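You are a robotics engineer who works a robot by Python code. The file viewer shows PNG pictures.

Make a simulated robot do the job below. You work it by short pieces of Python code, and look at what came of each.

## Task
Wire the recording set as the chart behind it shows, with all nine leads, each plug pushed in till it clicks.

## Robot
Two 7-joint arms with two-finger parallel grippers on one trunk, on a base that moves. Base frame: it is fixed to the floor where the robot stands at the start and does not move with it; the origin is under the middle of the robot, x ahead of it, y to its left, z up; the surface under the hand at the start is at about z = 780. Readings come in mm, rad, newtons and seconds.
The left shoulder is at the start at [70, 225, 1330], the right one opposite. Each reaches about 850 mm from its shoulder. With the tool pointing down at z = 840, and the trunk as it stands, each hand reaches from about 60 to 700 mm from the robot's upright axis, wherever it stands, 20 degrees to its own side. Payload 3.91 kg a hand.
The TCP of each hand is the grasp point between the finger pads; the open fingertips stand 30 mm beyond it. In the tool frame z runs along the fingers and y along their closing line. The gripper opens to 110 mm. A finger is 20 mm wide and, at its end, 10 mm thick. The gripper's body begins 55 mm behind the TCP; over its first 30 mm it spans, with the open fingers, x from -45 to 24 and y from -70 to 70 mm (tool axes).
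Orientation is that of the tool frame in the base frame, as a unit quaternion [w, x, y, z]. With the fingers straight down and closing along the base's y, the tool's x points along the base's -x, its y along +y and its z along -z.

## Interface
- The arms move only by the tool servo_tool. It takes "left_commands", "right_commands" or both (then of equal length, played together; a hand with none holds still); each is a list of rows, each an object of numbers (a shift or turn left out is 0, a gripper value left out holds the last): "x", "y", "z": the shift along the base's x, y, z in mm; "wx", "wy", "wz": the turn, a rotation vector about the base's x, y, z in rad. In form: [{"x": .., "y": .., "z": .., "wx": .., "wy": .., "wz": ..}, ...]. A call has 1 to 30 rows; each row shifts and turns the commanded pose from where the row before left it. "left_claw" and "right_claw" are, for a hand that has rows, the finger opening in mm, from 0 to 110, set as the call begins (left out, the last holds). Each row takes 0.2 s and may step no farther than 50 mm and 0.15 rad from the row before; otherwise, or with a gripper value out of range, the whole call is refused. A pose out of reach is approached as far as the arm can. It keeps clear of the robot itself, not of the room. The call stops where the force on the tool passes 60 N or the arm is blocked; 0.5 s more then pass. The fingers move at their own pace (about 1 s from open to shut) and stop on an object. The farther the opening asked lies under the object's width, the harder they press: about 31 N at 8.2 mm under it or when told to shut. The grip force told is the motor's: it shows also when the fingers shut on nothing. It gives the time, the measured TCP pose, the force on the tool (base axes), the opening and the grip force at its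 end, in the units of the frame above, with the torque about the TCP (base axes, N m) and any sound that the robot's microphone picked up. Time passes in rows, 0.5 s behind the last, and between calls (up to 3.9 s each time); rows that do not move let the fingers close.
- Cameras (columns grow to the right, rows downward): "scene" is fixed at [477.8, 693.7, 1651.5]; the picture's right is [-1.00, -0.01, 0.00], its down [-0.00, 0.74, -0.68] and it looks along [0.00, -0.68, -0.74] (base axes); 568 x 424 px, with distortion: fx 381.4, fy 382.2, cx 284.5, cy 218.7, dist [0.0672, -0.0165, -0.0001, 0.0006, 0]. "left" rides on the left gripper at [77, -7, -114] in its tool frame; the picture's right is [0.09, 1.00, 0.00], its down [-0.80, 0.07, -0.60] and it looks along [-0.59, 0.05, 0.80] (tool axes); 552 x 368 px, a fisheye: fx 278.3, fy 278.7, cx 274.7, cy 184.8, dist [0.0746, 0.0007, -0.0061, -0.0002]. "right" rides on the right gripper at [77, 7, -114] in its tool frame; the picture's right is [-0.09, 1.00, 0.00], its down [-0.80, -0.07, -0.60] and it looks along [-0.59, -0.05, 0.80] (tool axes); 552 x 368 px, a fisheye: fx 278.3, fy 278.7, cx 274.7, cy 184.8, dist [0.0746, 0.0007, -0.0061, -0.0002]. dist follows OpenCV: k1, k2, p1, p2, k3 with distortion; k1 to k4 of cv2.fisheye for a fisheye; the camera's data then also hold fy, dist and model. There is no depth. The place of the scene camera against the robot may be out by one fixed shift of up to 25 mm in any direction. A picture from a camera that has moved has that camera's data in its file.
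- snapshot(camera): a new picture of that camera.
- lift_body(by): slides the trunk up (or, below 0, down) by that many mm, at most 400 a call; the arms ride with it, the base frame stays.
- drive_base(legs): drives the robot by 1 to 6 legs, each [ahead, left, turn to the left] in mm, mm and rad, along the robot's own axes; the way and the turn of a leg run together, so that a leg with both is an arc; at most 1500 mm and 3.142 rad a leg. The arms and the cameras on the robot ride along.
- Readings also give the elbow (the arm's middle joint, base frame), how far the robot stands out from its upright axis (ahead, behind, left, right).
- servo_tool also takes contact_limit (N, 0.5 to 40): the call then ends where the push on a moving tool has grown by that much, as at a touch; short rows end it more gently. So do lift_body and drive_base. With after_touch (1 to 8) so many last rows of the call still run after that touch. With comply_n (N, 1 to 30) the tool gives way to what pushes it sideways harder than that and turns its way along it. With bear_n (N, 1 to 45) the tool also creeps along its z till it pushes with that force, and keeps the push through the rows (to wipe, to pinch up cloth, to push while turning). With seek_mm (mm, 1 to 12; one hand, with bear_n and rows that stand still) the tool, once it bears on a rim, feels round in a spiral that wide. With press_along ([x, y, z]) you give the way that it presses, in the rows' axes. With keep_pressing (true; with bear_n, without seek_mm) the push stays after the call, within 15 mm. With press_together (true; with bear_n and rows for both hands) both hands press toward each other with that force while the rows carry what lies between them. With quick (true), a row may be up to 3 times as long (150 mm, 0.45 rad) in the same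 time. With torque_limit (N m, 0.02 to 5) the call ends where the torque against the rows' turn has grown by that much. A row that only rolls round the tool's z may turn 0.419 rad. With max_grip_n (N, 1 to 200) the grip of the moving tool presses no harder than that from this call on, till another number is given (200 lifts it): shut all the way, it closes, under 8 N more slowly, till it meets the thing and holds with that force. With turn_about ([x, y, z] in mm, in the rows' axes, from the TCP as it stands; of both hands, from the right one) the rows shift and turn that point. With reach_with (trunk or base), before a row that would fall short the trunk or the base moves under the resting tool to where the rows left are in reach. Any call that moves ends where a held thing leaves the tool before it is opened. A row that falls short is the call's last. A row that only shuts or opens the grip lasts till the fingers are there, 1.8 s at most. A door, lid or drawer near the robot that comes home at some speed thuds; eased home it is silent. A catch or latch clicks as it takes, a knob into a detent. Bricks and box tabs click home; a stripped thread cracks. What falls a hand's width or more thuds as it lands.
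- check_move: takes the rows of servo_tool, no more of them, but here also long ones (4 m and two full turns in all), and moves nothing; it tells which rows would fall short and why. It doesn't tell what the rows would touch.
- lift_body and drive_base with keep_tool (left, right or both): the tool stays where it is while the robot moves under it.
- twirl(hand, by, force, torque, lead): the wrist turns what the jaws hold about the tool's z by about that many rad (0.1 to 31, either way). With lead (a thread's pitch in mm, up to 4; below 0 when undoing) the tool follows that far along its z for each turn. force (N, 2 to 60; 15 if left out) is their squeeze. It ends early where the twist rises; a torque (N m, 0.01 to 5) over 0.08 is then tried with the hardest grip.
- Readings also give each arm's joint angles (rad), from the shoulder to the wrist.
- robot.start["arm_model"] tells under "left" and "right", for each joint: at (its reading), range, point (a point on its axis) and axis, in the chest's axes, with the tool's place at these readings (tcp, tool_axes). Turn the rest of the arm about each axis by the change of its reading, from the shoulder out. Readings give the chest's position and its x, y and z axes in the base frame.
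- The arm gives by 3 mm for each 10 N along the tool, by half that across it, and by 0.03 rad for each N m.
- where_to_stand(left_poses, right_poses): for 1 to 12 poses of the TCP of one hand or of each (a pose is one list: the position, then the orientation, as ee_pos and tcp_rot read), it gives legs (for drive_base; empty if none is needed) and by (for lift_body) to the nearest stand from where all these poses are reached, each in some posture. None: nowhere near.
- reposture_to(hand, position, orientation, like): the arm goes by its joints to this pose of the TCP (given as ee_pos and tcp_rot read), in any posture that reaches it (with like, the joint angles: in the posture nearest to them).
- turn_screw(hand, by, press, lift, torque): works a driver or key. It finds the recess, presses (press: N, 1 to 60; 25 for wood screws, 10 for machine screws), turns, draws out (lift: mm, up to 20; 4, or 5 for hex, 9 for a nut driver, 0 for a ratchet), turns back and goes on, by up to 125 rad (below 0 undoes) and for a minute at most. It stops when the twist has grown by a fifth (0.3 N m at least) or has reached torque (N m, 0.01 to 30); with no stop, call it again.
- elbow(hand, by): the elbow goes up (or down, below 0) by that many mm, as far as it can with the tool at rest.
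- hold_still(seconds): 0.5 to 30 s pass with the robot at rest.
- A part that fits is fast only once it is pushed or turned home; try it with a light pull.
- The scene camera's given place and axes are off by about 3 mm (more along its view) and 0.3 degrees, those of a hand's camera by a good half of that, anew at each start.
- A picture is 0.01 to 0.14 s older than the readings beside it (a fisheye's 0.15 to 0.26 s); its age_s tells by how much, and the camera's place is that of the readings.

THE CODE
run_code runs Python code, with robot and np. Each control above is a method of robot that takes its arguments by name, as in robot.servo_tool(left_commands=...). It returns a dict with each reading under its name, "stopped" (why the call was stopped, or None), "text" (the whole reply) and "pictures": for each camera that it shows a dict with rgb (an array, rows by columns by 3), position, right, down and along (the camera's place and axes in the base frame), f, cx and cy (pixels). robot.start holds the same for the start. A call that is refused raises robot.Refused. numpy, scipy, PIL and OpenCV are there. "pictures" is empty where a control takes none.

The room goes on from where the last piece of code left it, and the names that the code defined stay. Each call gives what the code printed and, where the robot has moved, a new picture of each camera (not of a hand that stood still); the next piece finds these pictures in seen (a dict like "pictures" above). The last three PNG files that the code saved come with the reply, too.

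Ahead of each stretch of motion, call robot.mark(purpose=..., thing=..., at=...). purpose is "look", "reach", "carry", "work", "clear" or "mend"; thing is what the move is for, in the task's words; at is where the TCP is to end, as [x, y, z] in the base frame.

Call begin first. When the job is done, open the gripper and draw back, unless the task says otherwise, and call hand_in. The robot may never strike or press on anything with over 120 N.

Request:
begin()

```text
The code runs in /workdir/runs/start0.
time_s: 0.0
left_ee_pos: [510.8, 35.2, 1200.2]
left_tcp_rot: [-0.001, -0.001, 1.0, 0.002]
left_force: [0.0, 0.4, 0.1]
left_torque: [-0.04, 0.0, 0.03]
left_width: 110.3
left_finger_force: 0.0
left_joint angles: [2.096, 0.216, -1.878, 1.438, -1.461, 0.527, 2.744]
left_elbow: [330.7, 269.8, 1475.2]
right_ee_pos: [387.4, -335.2, 1158.7]
right_tcp_rot: [-0.001, 0.0, 1.0, 0.0]
right_force: [0.5, -0.1, 0.1]
right_torque: [0.02, -0.01, 0.01]
right_width: 110.1
right_finger_force: 0.1
right_joint angles: [-0.206, 2.26, 0.211, 2.169, -1.112, 0.511, 2.44]
right_elbow: [128.7, -453.6, 1517.1]
trunk travel left (down, up): [-825.0, 115.0]
robot x, y, heading: [-1.6, -0.1, 0.003]
stands out: [560.0, 265.0, 341.0, 537.0]
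chest position: [4.2, -0.5, 1330.2]
chest axes: [[1.0, 0.0, -0.0038], [0.0, 1.0, 0.0014], [0.0038, -0.0014, 1.0]]
at 0 s; pictures: scene, right, left
```

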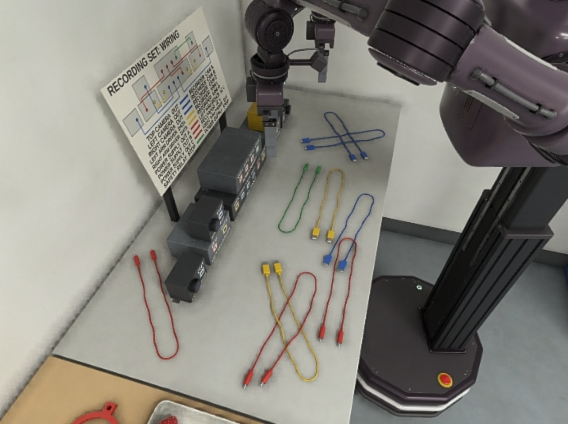

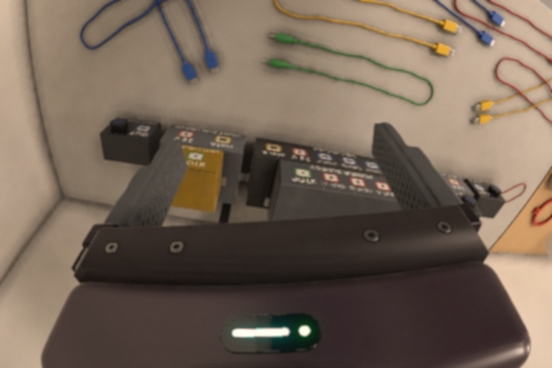

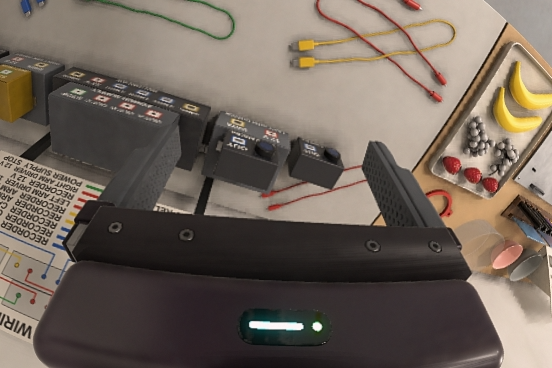

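```python
import numpy as np, cv2
from PIL import Image
S=robot.start
print(S.keys())
for k,v in S['pictures'].items():
    print(k,{kk:(vv if kk!='rgb' else vv.shape) for kk,vv in v.items()})
print(S['arm_model'])
def up(p,name,box=None,s=3):
    im=Image.fromarray(p['rgb'] if isinstance(p,dict) else p)
    if box: im=im.crop(box)
    im=im.resize((int(im.width*s),int(im.height*s)),Image.LANCZOS); im.save(name)
P=S['pictures']
up(P['scene'],'a.png',(80,0,420,424),3.5)
up(P['left'],'b.png',None,2.7)
up(P['right'],'c.png',None,2.7)
```

```text
dict_keys(['stopped', 'text', 'time_s', 'left_ee_pos', 'left_tcp_rot', 'left_force', 'left_torque', 'left_width', 'left_finger_force', 'left_joint angles', 'left_elbow', 'right_ee_pos', 'right_tcp_rot', 'right_force', 'right_torque', 'right_width', 'right_finger_force', 'right_joint angles', 'right_elbow', 'trunk travel left (down, up)', 'robot x, y, heading', 'stands out', 'chest position', 'chest axes', 'pictures', 'arm_model'])
scene {'position': array([ 477.8,  693.7, 1651.5]), 'right': array([-1.    , -0.0064,  0.    ]), 'down': array([-0.0047,  0.7361, -0.6768]), 'along': array([ 0.0043, -0.6768, -0.7361]), 'f': 381.4, 'cx': 284.5, 'cy': 218.7, 'fy': 382.2, 'dist': array([ 0.0672, -0.0165, -0.0001,  0.0006,  0.    ]), 'model': 'radial', 'age_s': 0.091, 'rgb': (424, 568, 3)}
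right {'position': array([ 311. , -328.5, 1273.2]), 'right': array([8.95e-02, 9.96e-01, 9.00e-04]), 'down': array([ 0.8014, -0.0726,  0.5937]), 'along': array([ 0.5914, -0.0525, -0.8047]), 'f': 278.3, 'cx': 274.7, 'cy': 184.8, 'fy': 278.7, 'dist': array([ 0.0746,  0.0007, -0.0061, -0.0002]), 'model': 'fisheye', 'age_s': 0.211, 'rgb': (368, 552, 3)}
left {'position': array([ 433.1,   27.3, 1313.6]), 'right': array([-8.660e-02,  9.962e-01,  1.000e-04]), 'down': array([0.8011, 0.0695, 0.5945]), 'along': array([ 0.5922,  0.0515, -0.8042]), 'f': 278.3, 'cx': 274.7, 'cy': 184.8, 'fy': 278.7, 'dist': array([ 0.0746,  0.0007, -0.0061, -0.0002]), 'model': 'fisheye', 'age_s': 0.175, 'rgb': (368, 552, 3)}
{'left': {'at': [2.09544, 0.21555, -1.87763, 1.43885, -1.46084, 0.52779, 2.74366], 'range': [[-1.15192, 2.96706], [-0.40143, 2.56563], [-2.56563, 2.56563], [0.03491, 2.51327], [-1.46608, 1.46608], [-2.00713, 2.00713], [-3.00197, 3.00197]], 'point': [[64.9, 156.8, 0.2], [64.9, 226.8, 0.1], [140.8, 246.2, 44.4], [324.5, 272.6, 144.7], [464.8, 24.2, 129.0], [500.1, 38.7, 64.4], [500.4, 38.6, 9.4]], 'axis': [[0.0, -1.0, 0.0014], [-0.5042, 0.0012, 0.8636], [-0.8436, -0.2146, -0.4922], [0.4248, 0.2938, -0.8563], [-0.7931, -0.3353, -0.5085], [-0.3872, 0.922, -0.004], [-0.0068, 0.0014, 1.0]], 'slides': [False, False, False, False, False, False, False], 'tcp': [501.4, 38.5, -125.6], 'tool_axes': [[-1.0, 0.0003, -0.0068], [0.0003, 1.0, -0.0014], [0.0068, -0.0014, -1.0]]}, 'right': {'at': [-0.2056, 2.25985, 0.21136, 2.16927, -1.11143, 0.51103, 2.44067], 'range': [[-1.15192, 2.96706], [-0.40143, 2.56563], [-2.56563, 2.56563], [0.03491, 2.51327], [-1.46608, 1.46608], [-2.00713, 2.00713], [-3.00197, 3.00197]], 'point': [[64.9, -153.1, 0.7], [64.9, -223.1, 0.8], [76.4, -292.5, 56.9], [122.9, -451.8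, 187.2], [348.9, -307.8, 88.1], [377.4, -331.6, 22.9], [377.8, -331.7, -32.1]], 'axis': [[0.0, -1.0, 0.0014], [-0.9797, 0.0003, 0.2004], [0.1274, -0.771, 0.624], [-0.0544, 0.6227, 0.7805], [0.6632, -0.5619, 0.4945], [0.645, 0.7641, 0.0032], [0.0068, -0.0015, -1.0]], 'slides': [False, False, False, False, False, False, False], 'tcp': [378.7, -331.9, -167.1], 'tool_axes': [[-1.0, 0.0001, -0.0068], [0.0002, 1.0, -0.0015], [0.0068, -0.0015, -1.0]]}}
at 0 s; pictures: a.png, b.png, c.png
```

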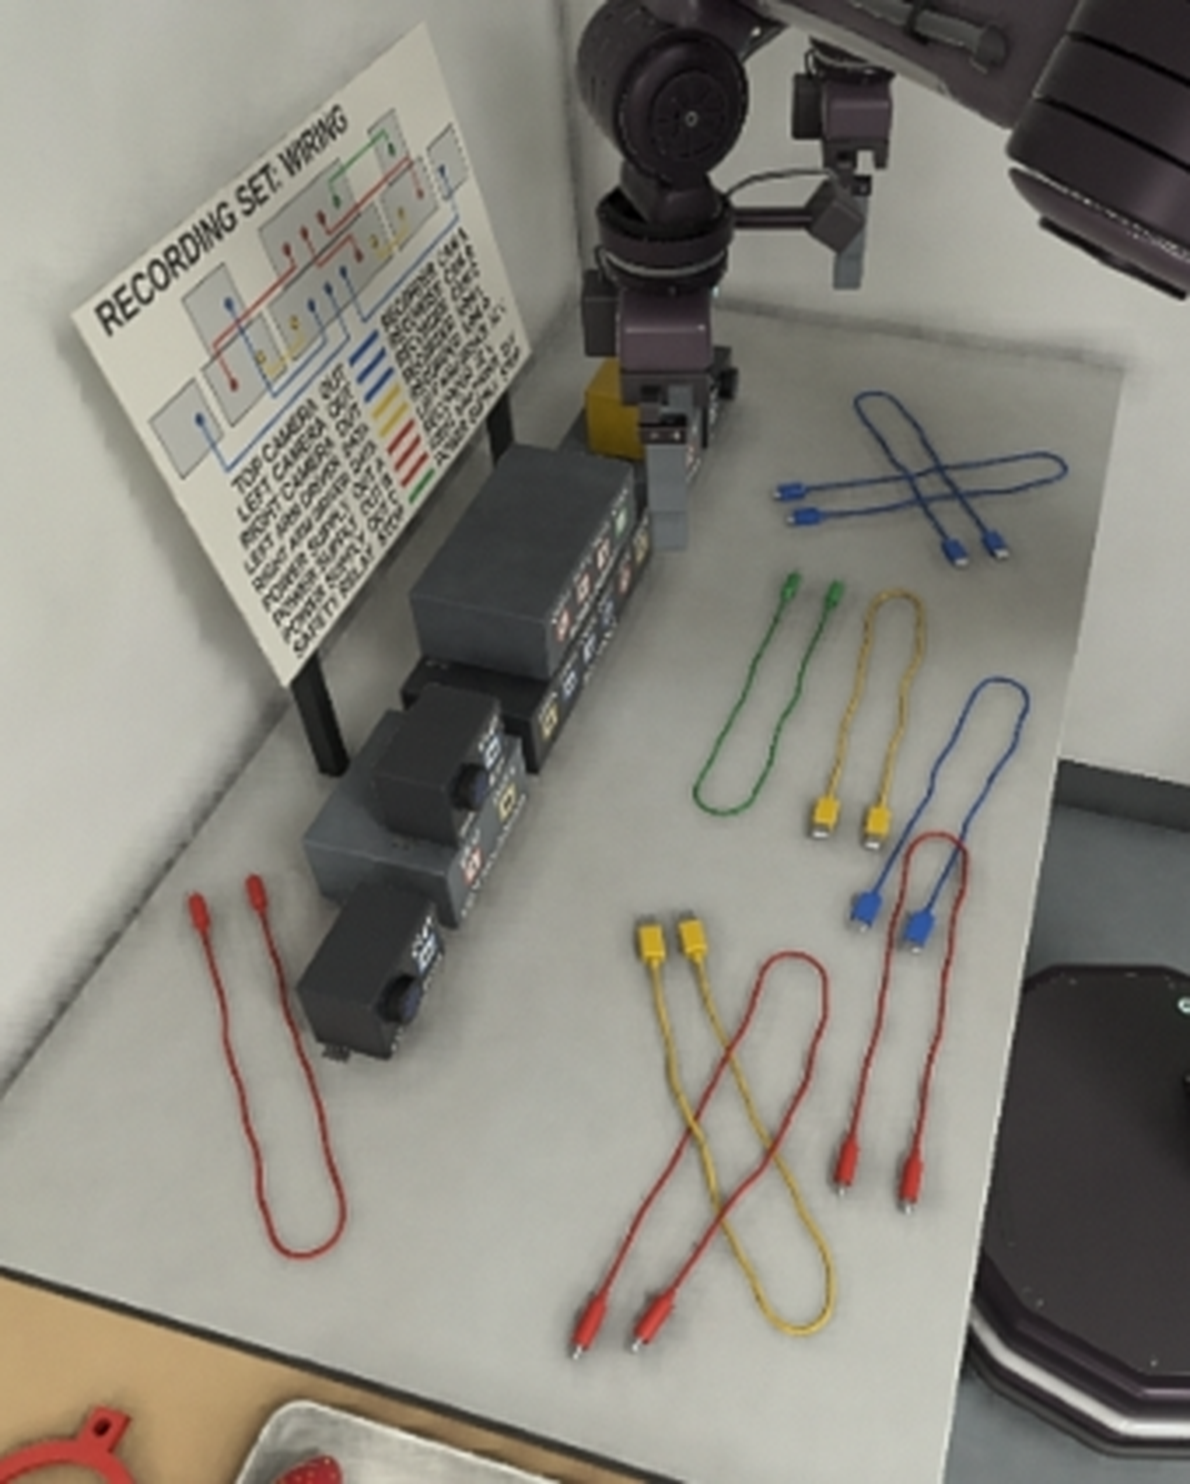

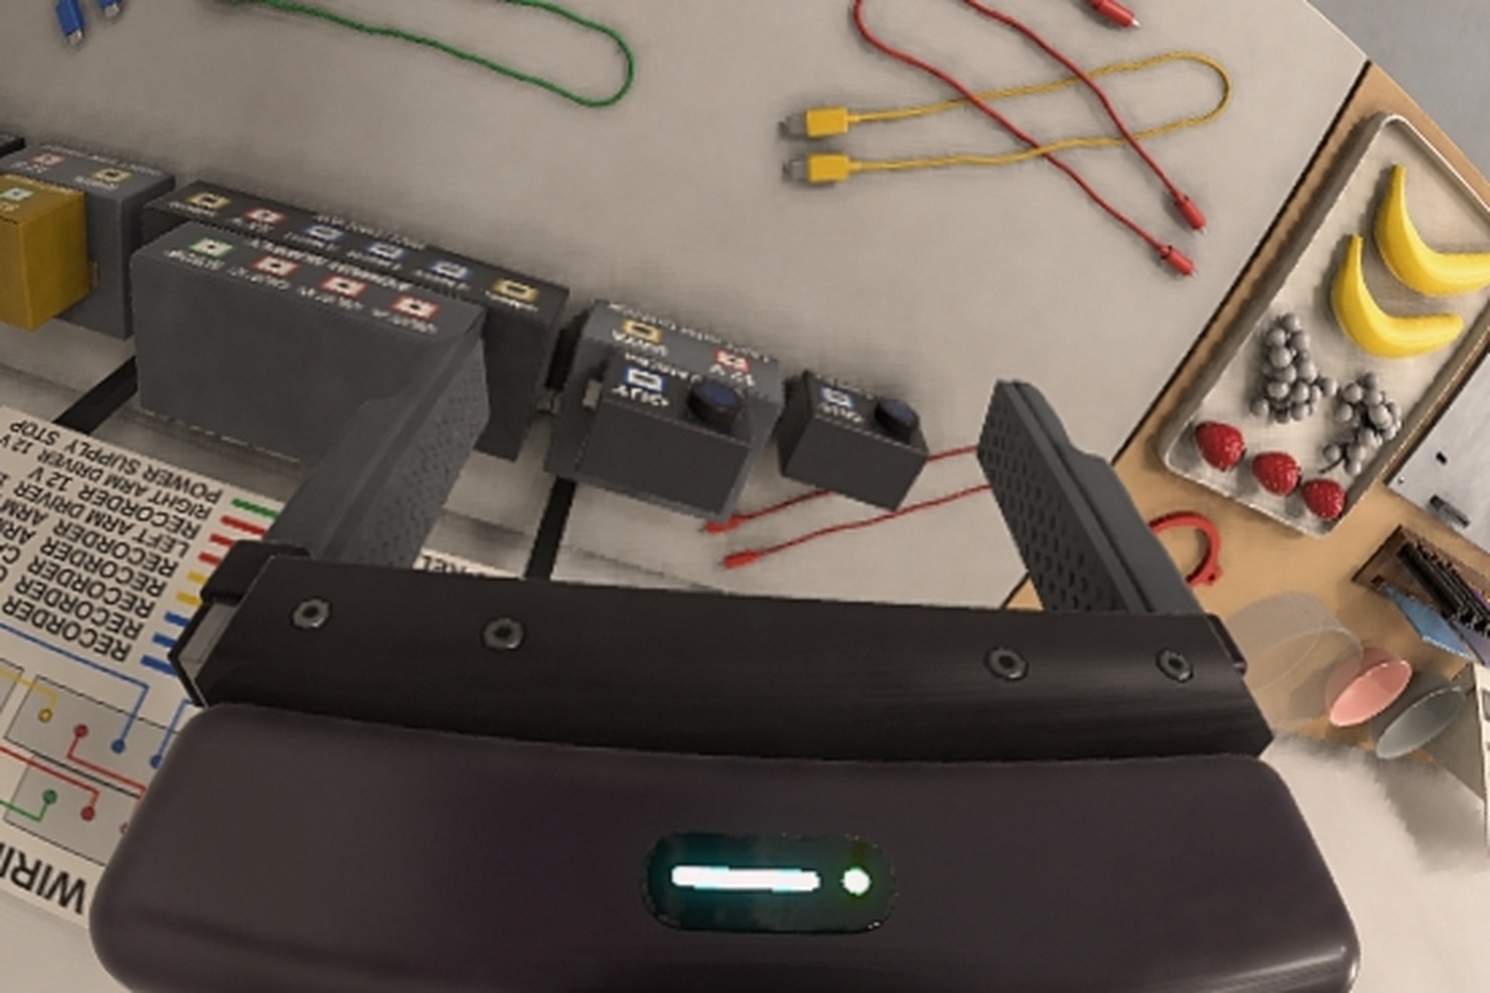

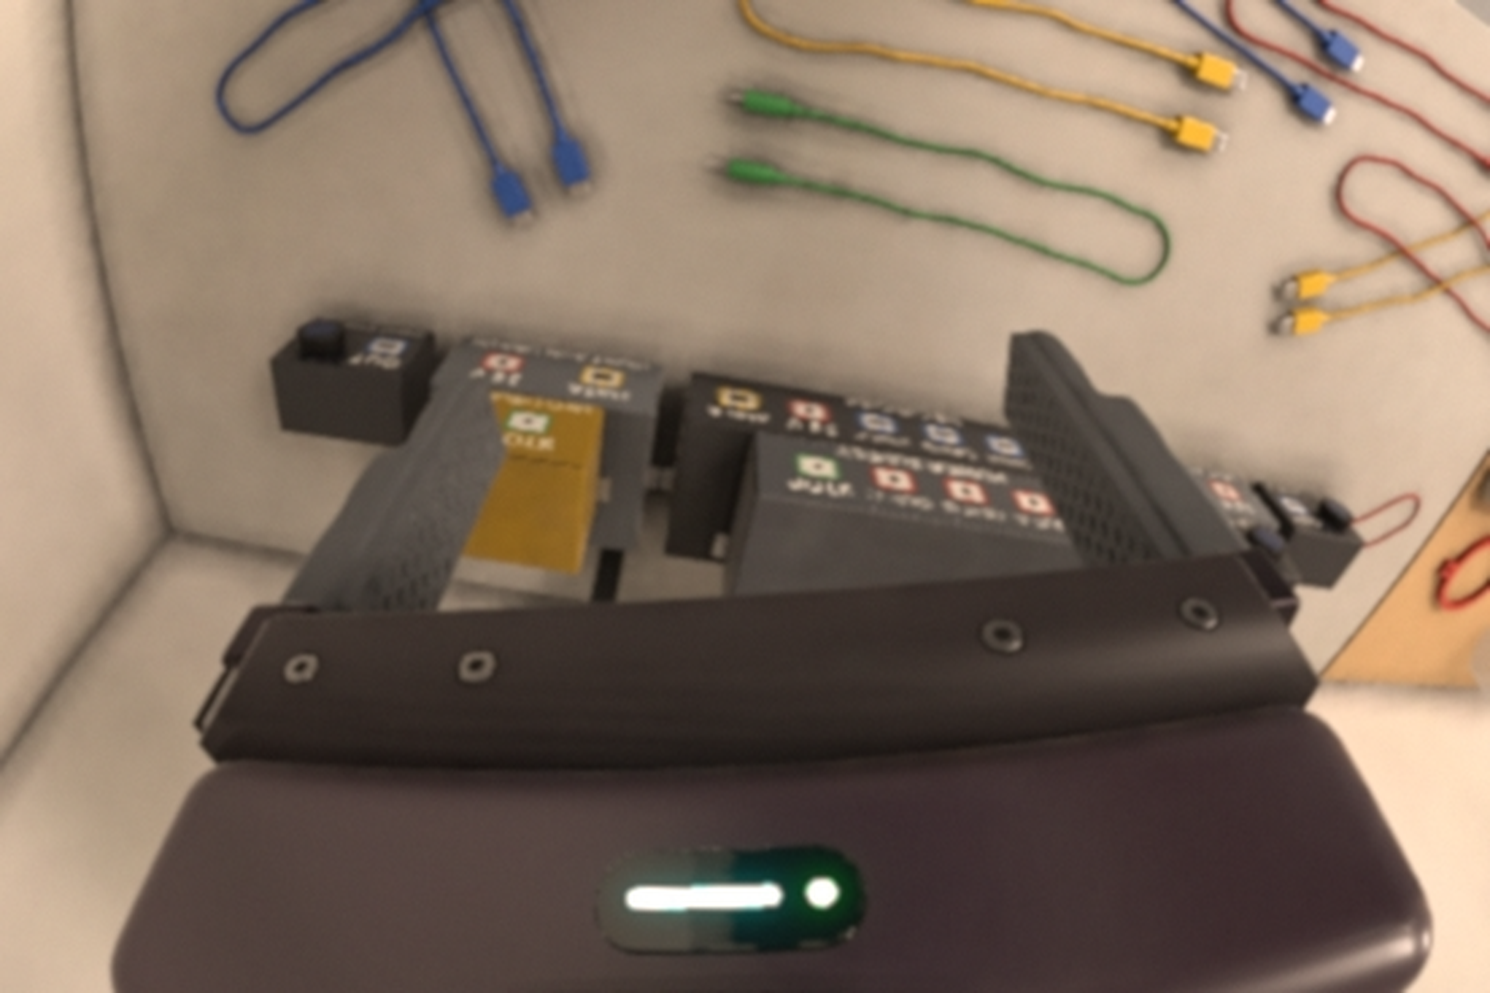

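```python
from scipy.spatial.transform import Rotation as Rot
def camR(p):
    R=np.stack([p['right'],p['down'],p['along']],1).astype(float)
    u,s,vt=np.linalg.svd(R); return u@vt
def proj(p,X):
    X=np.asarray(X,float); sh=X.shape[:-1]
    Y=(X.reshape(-1,3)-p['position'])@camR(p)
    d=p['dist']
    if p['model']=='fisheye':
        r=np.hypot(Y[:,0],Y[:,1]); th=np.arctan2(r,Y[:,2])
        td=th*(1+d[0]*th**2+d[1]*th**4+d[2]*th**6+d[3]*th**8)
        x=Y[:,0]/np.maximum(r,1e-9)*td; y=Y[:,1]/np.maximum(r,1e-9)*td
    else:
        a=Y[:,0]/Y[:,2]; b=Y[:,1]/Y[:,2]; r2=a*a+b*b
        k=1+d[0]*r2+d[1]*r2**2+d[4]*r2**3
        x=a*k+2*d[2]*a*b+d[3]*(r2+2*a*a); y=b*k+d[2]*(r2+2*b*b)+2*d[3]*a*b
    return np.stack([x*p['f']+p['cx'],y*p['fy']+p['cy']],1).reshape(sh+(2,))
def ray(p,uv):
    x=(uv[0]-p['cx'])/p['f']; y=(uv[1]-p['cy'])/p['fy']; d=p['dist']
    if p['model']=='fisheye':
        td=np.hypot(x,y); th=td
        for i in range(30): th=td/(1+d[0]*th**2+d[1]*th**4+d[2]*th**6+d[3]*th**8)
        v=np.array([x/max(td,1e-9)*np.sin(th),y/max(td,1e-9)*np.sin(th),np.cos(th)])
    else:
        a,b=x,y
        for i in range(30):
            r2=a*a+b*b;k=1+d[0]*r2+d[1]*r2**2+d[4]*r2**3
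            a,b=(x-(2*d[2]*a*b+d[3]*(r2+2*a*a)))/k,(y-(d[2]*(r2+2*b*b)+2*d[3]*a*b))/k
        v=np.array([a,b,1.]); v/=np.linalg.norm(v)
    return camR(p)@v
def onplane(p,uv,p0,n):
    r=ray(p,uv); n=np.asarray(n,float); return p['position']+r*((np.asarray(p0)-p['position'])@n)/(r@n)
def onz(p,uv,z): return onplane(p,uv,[0,0,z],[0,0,1])
def tri(obs):
    A=np.zeros((3,3));b=np.zeros(3)
    for p,uv in obs:
        r=ray(p,uv);M=np.eye(3)-np.outer(r,r);A+=M;b+=M@p['position']
    X=np.linalg.solve(A,b)
    return X,[np.round(proj(p,X)-uv,1) for p,uv in obs]
def rectify(p,o,eu,ev,w,h,s):
    # o: top-left 3D, eu, ev unit dirs; w,h mm; s px/mm
    U,V=np.meshgrid((np.arange(int(w*s))+.5)/s,(np.arange(int(h*s))+.5)/s)
    X=np.asarray(o,float)+U[...,None]*np.asarray(eu)+V[...,None]*np.asarray(ev)
    m=proj(p,X).astype(np.float32)
    return cv2.remap(p['rgb'],m[...,0],m[...,1],cv2.INTER_CUBIC)
def top(p,x0,x1,y0,y1,z,s,grid=50):
    im=rectify(p,[x1,y1,z],[0,-1,0],[-1,0,0],y1-y0,x1-x0,s).copy()
    if grid:
        for x in range(int(np.ceil(x0/grid))*grid,int(x1)+1,grid):
            v=int((x1-x)*s); cv2.line(im,(0,v),(12,v),(255,0,255),1); cv2.putText(im,str(x),(14,v+4),0,0.4,(255,0,255),1)
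        for y in range(int(np.ceil(y0/grid))*grid,int(y1)+1,grid):
            u=int((y1-y)*s); cv2.line(im,(u,0),(u,12),(255,0,255),1); cv2.putText(im,str(y),(u-14,24),0,0.4,(255,0,255),1)
            for x in range(int(np.ceil(x0/grid))*grid,int(x1)+1,grid):
                cv2.circle(im,(u,int((x1-x)*s)),1,(255,0,255),-1)
    return im
def save(im,n): Image.fromarray(im).save(n)
save(top(P['scene'],150,950,-850,550,783,1.1),'a.png')
save(top(P['left'],150,950,-850,550,783,1.1),'b.png')
save(top(P['right'],150,950,-850,550,783,1.1),'c.png')
```

```text
at 0 s; pictures: a.png, b.png, c.png
```

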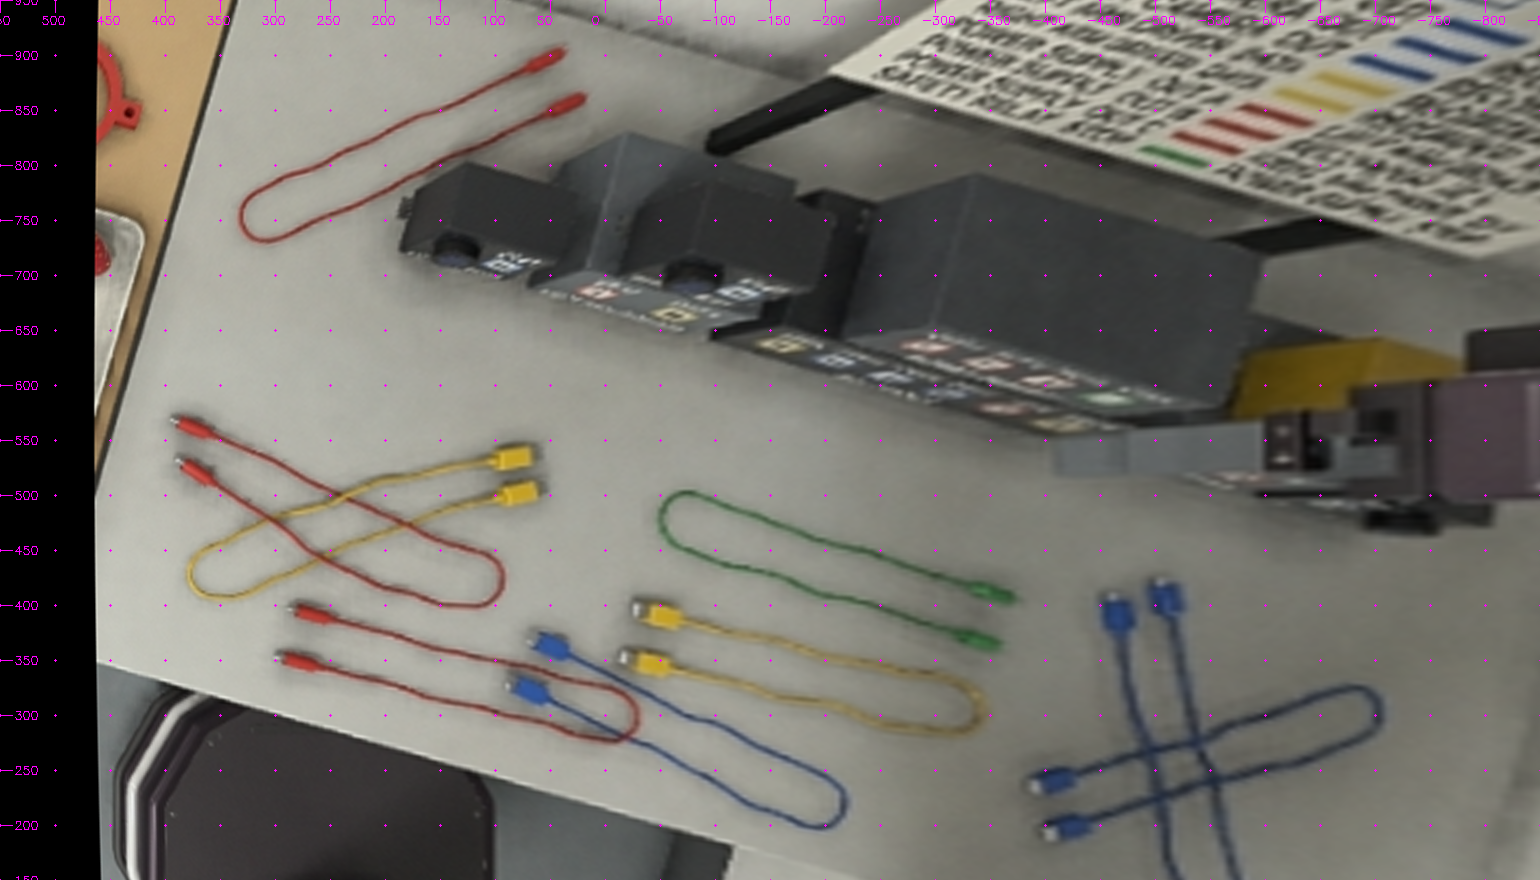

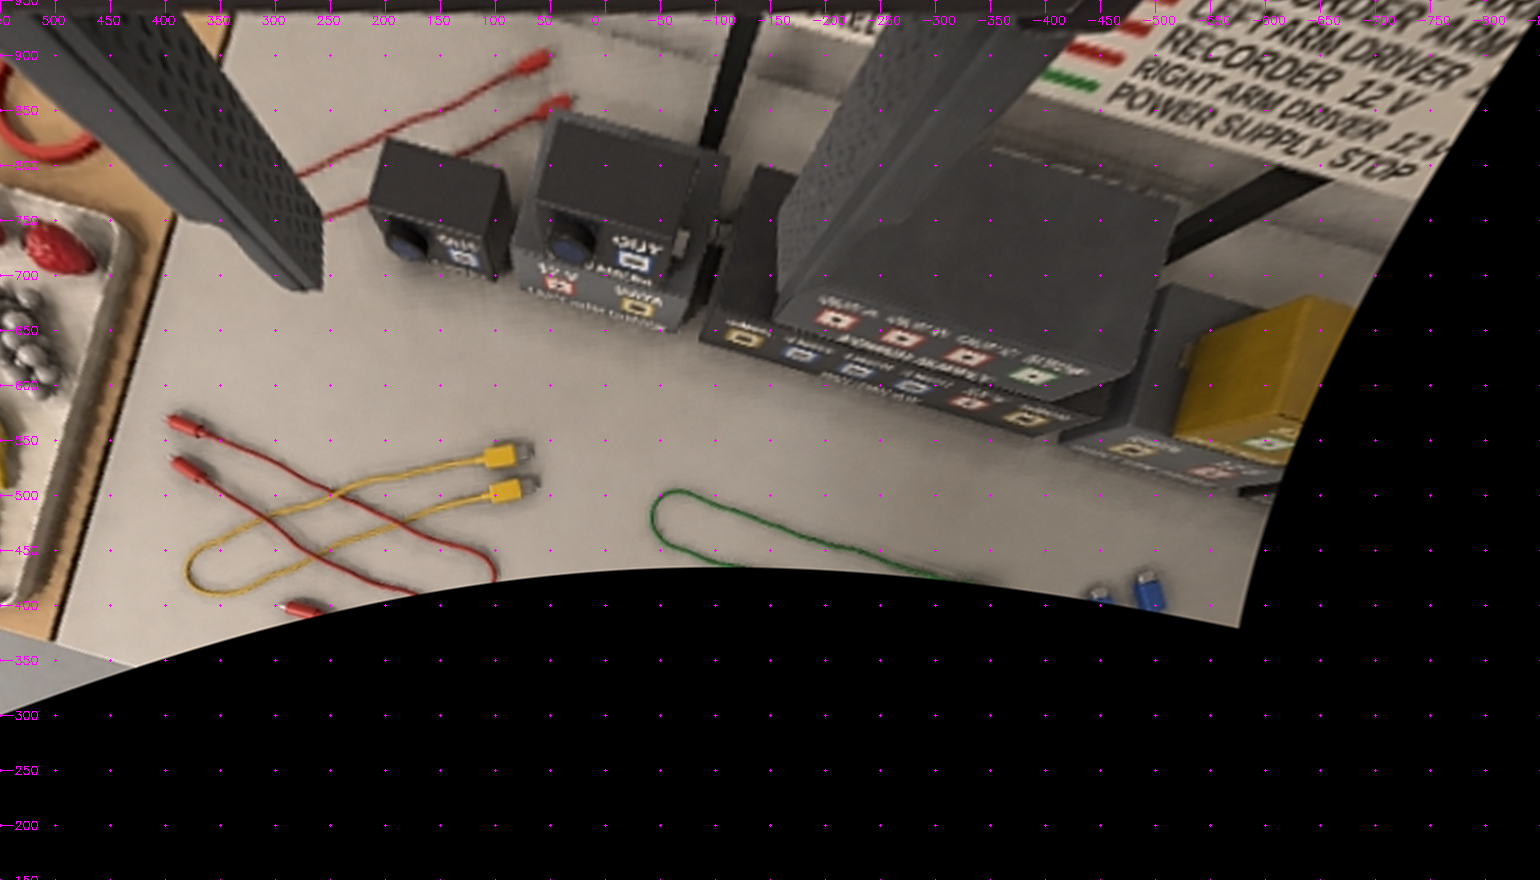

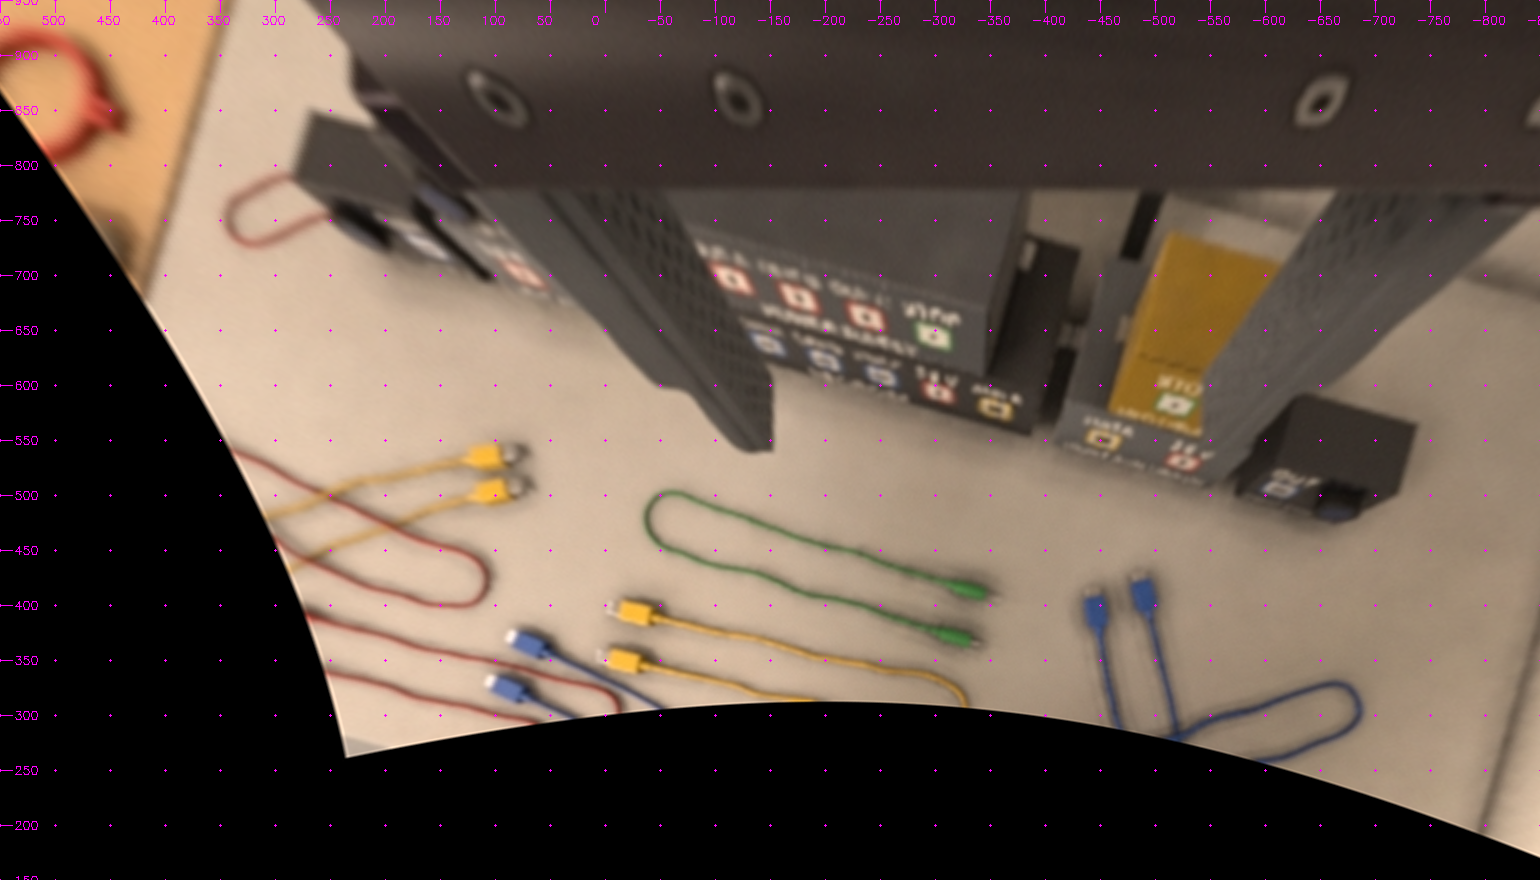

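```python
src=np.float32([[100.5,89.6],[201.0,5.9],[231.9,101.0],[161.6,196.2]])
W,H=1400,1000
M=cv2.getPerspectiveTransform(src,np.float32([[0,0],[W,0],[W,H],[0,H]]))
ims=[P['scene']['rgb'].astype(float)]
for i in range(6):
    r=robot.snapshot(camera='scene'); ims.append(r['pictures']['scene']['rgb'].astype(float))
print(r['text'])
print([np.abs(i-ims[0]).mean() for i in ims])
av=np.mean(ims,0).astype(np.uint8)
save(cv2.warpPerspective(av,M,(W,H),flags=cv2.INTER_LANCZOS4),'a.png')
up(np.ascontiguousarray(P['left']['rgb'][::-1,::-1]),'b.png',(400,10,552,230),6)
```

```text
taken
[np.float64(0.0), np.float64(0.8015393856851802), np.float64(0.8000293427230047), np.float64(0.8011767539197449), np.float64(0.7993968132695545), np.float64(0.802210669678448), np.float64(0.8003227699530516)]
at 0 s; pictures: a.png, b.png
```

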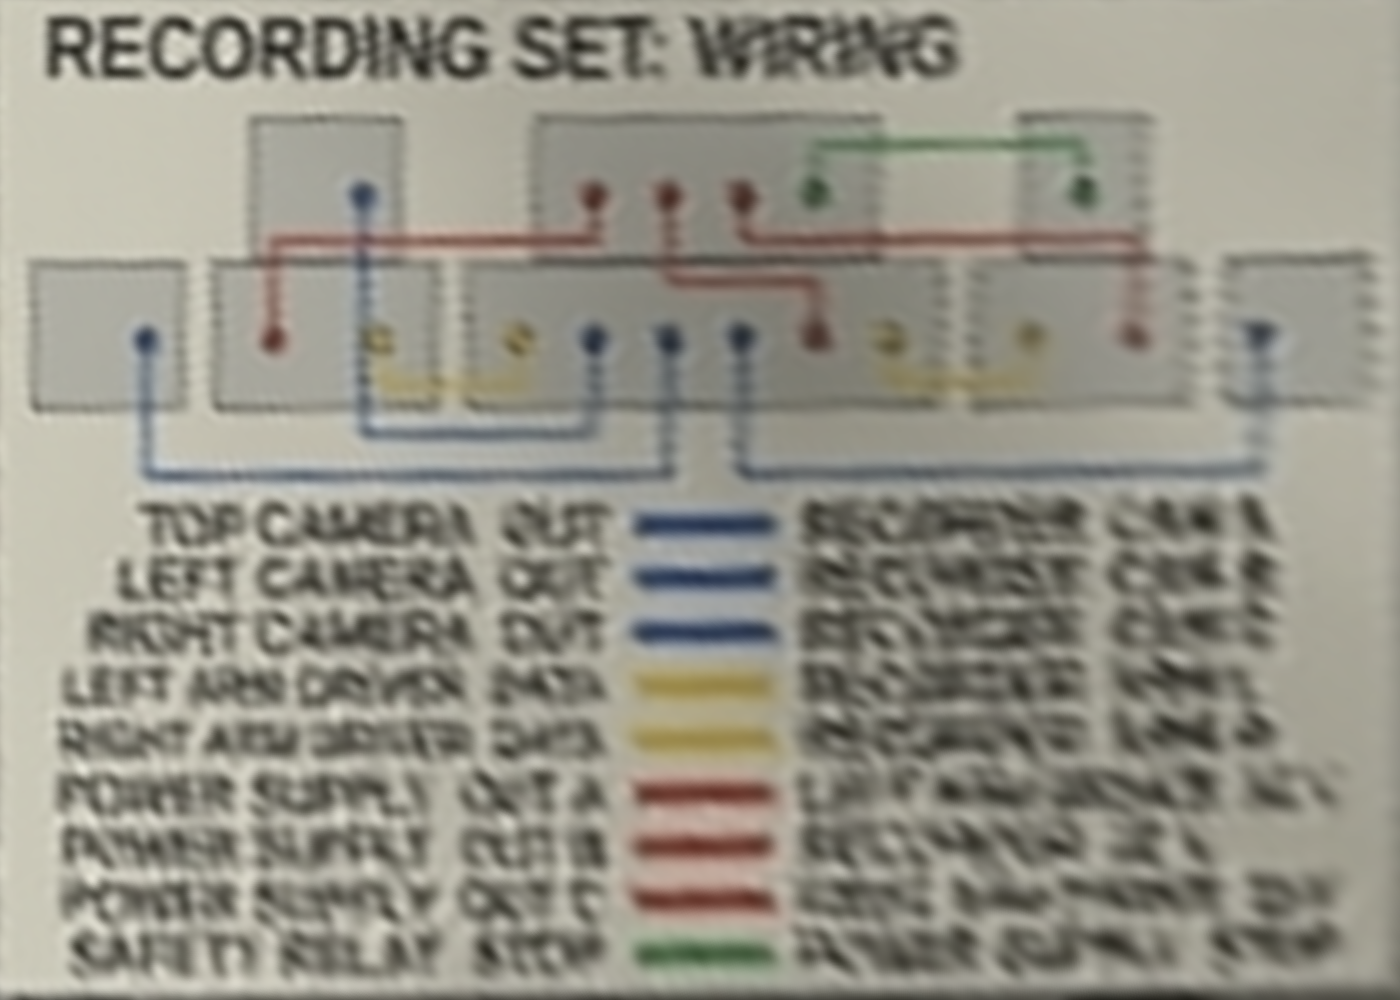

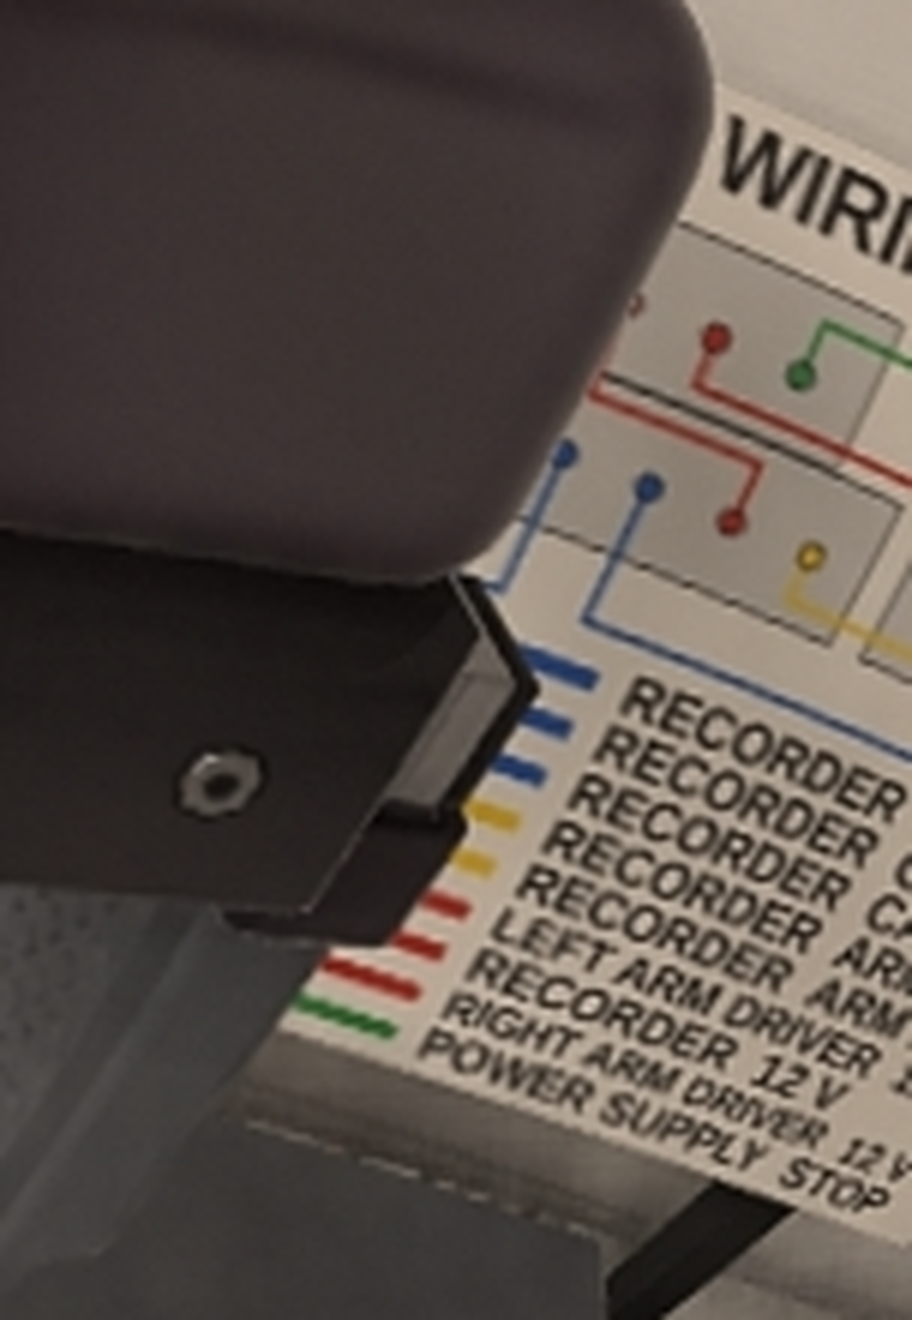

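```python
def zoom(p,box,s,name=None,step=10,marks=None):
    rgb=p['rgb'] if isinstance(p,dict) else p
    x0,y0,x1,y1=box
    # output pixel (i,j) <-> source (x0+ i/s, y0+ j/s), source pixel centres at integers
    U,V=np.meshgrid(x0+np.arange(int((x1-x0)*s))/s,y0+np.arange(int((y1-y0)*s))/s)
    im=cv2.remap(rgb,U.astype(np.float32),V.astype(np.float32),cv2.INTER_CUBIC)
    if step:
        for x in range(int(np.ceil(x0/step))*step,int(x1),step):
            u=int((x-x0)*s); cv2.line(im,(u,0),(u,8),(255,0,255),1); cv2.putText(im,str(x),(u-12,20),0,0.4,(255,0,255),1)
        for y in range(int(np.ceil(y0/step))*step,int(y1),step):
            v=int((y-y0)*s); cv2.line(im,(0,v),(8,v),(255,0,255),1); cv2.putText(im,str(y),(10,v+4),0,0.4,(255,0,255),1)
    if marks is not None:
        for m in marks:
            cv2.drawMarker(im,(int(round((m[0]-x0)*s)),int(round((m[1]-y0)*s))),(0,255,255),cv2.MARKER_CROSS,9,1)
    if name: save(im,name)
    return im
zoom(P['left'],(0,0,360,200),4,'a.png',20)
zoom(P['right'],(90,0,510,220),3.5,'b.png',20)
zoom(P['left'],(270,0,480,110),7,'c.png',20)
```

```text
at 0 s; pictures: a.png, b.png, c.png
```

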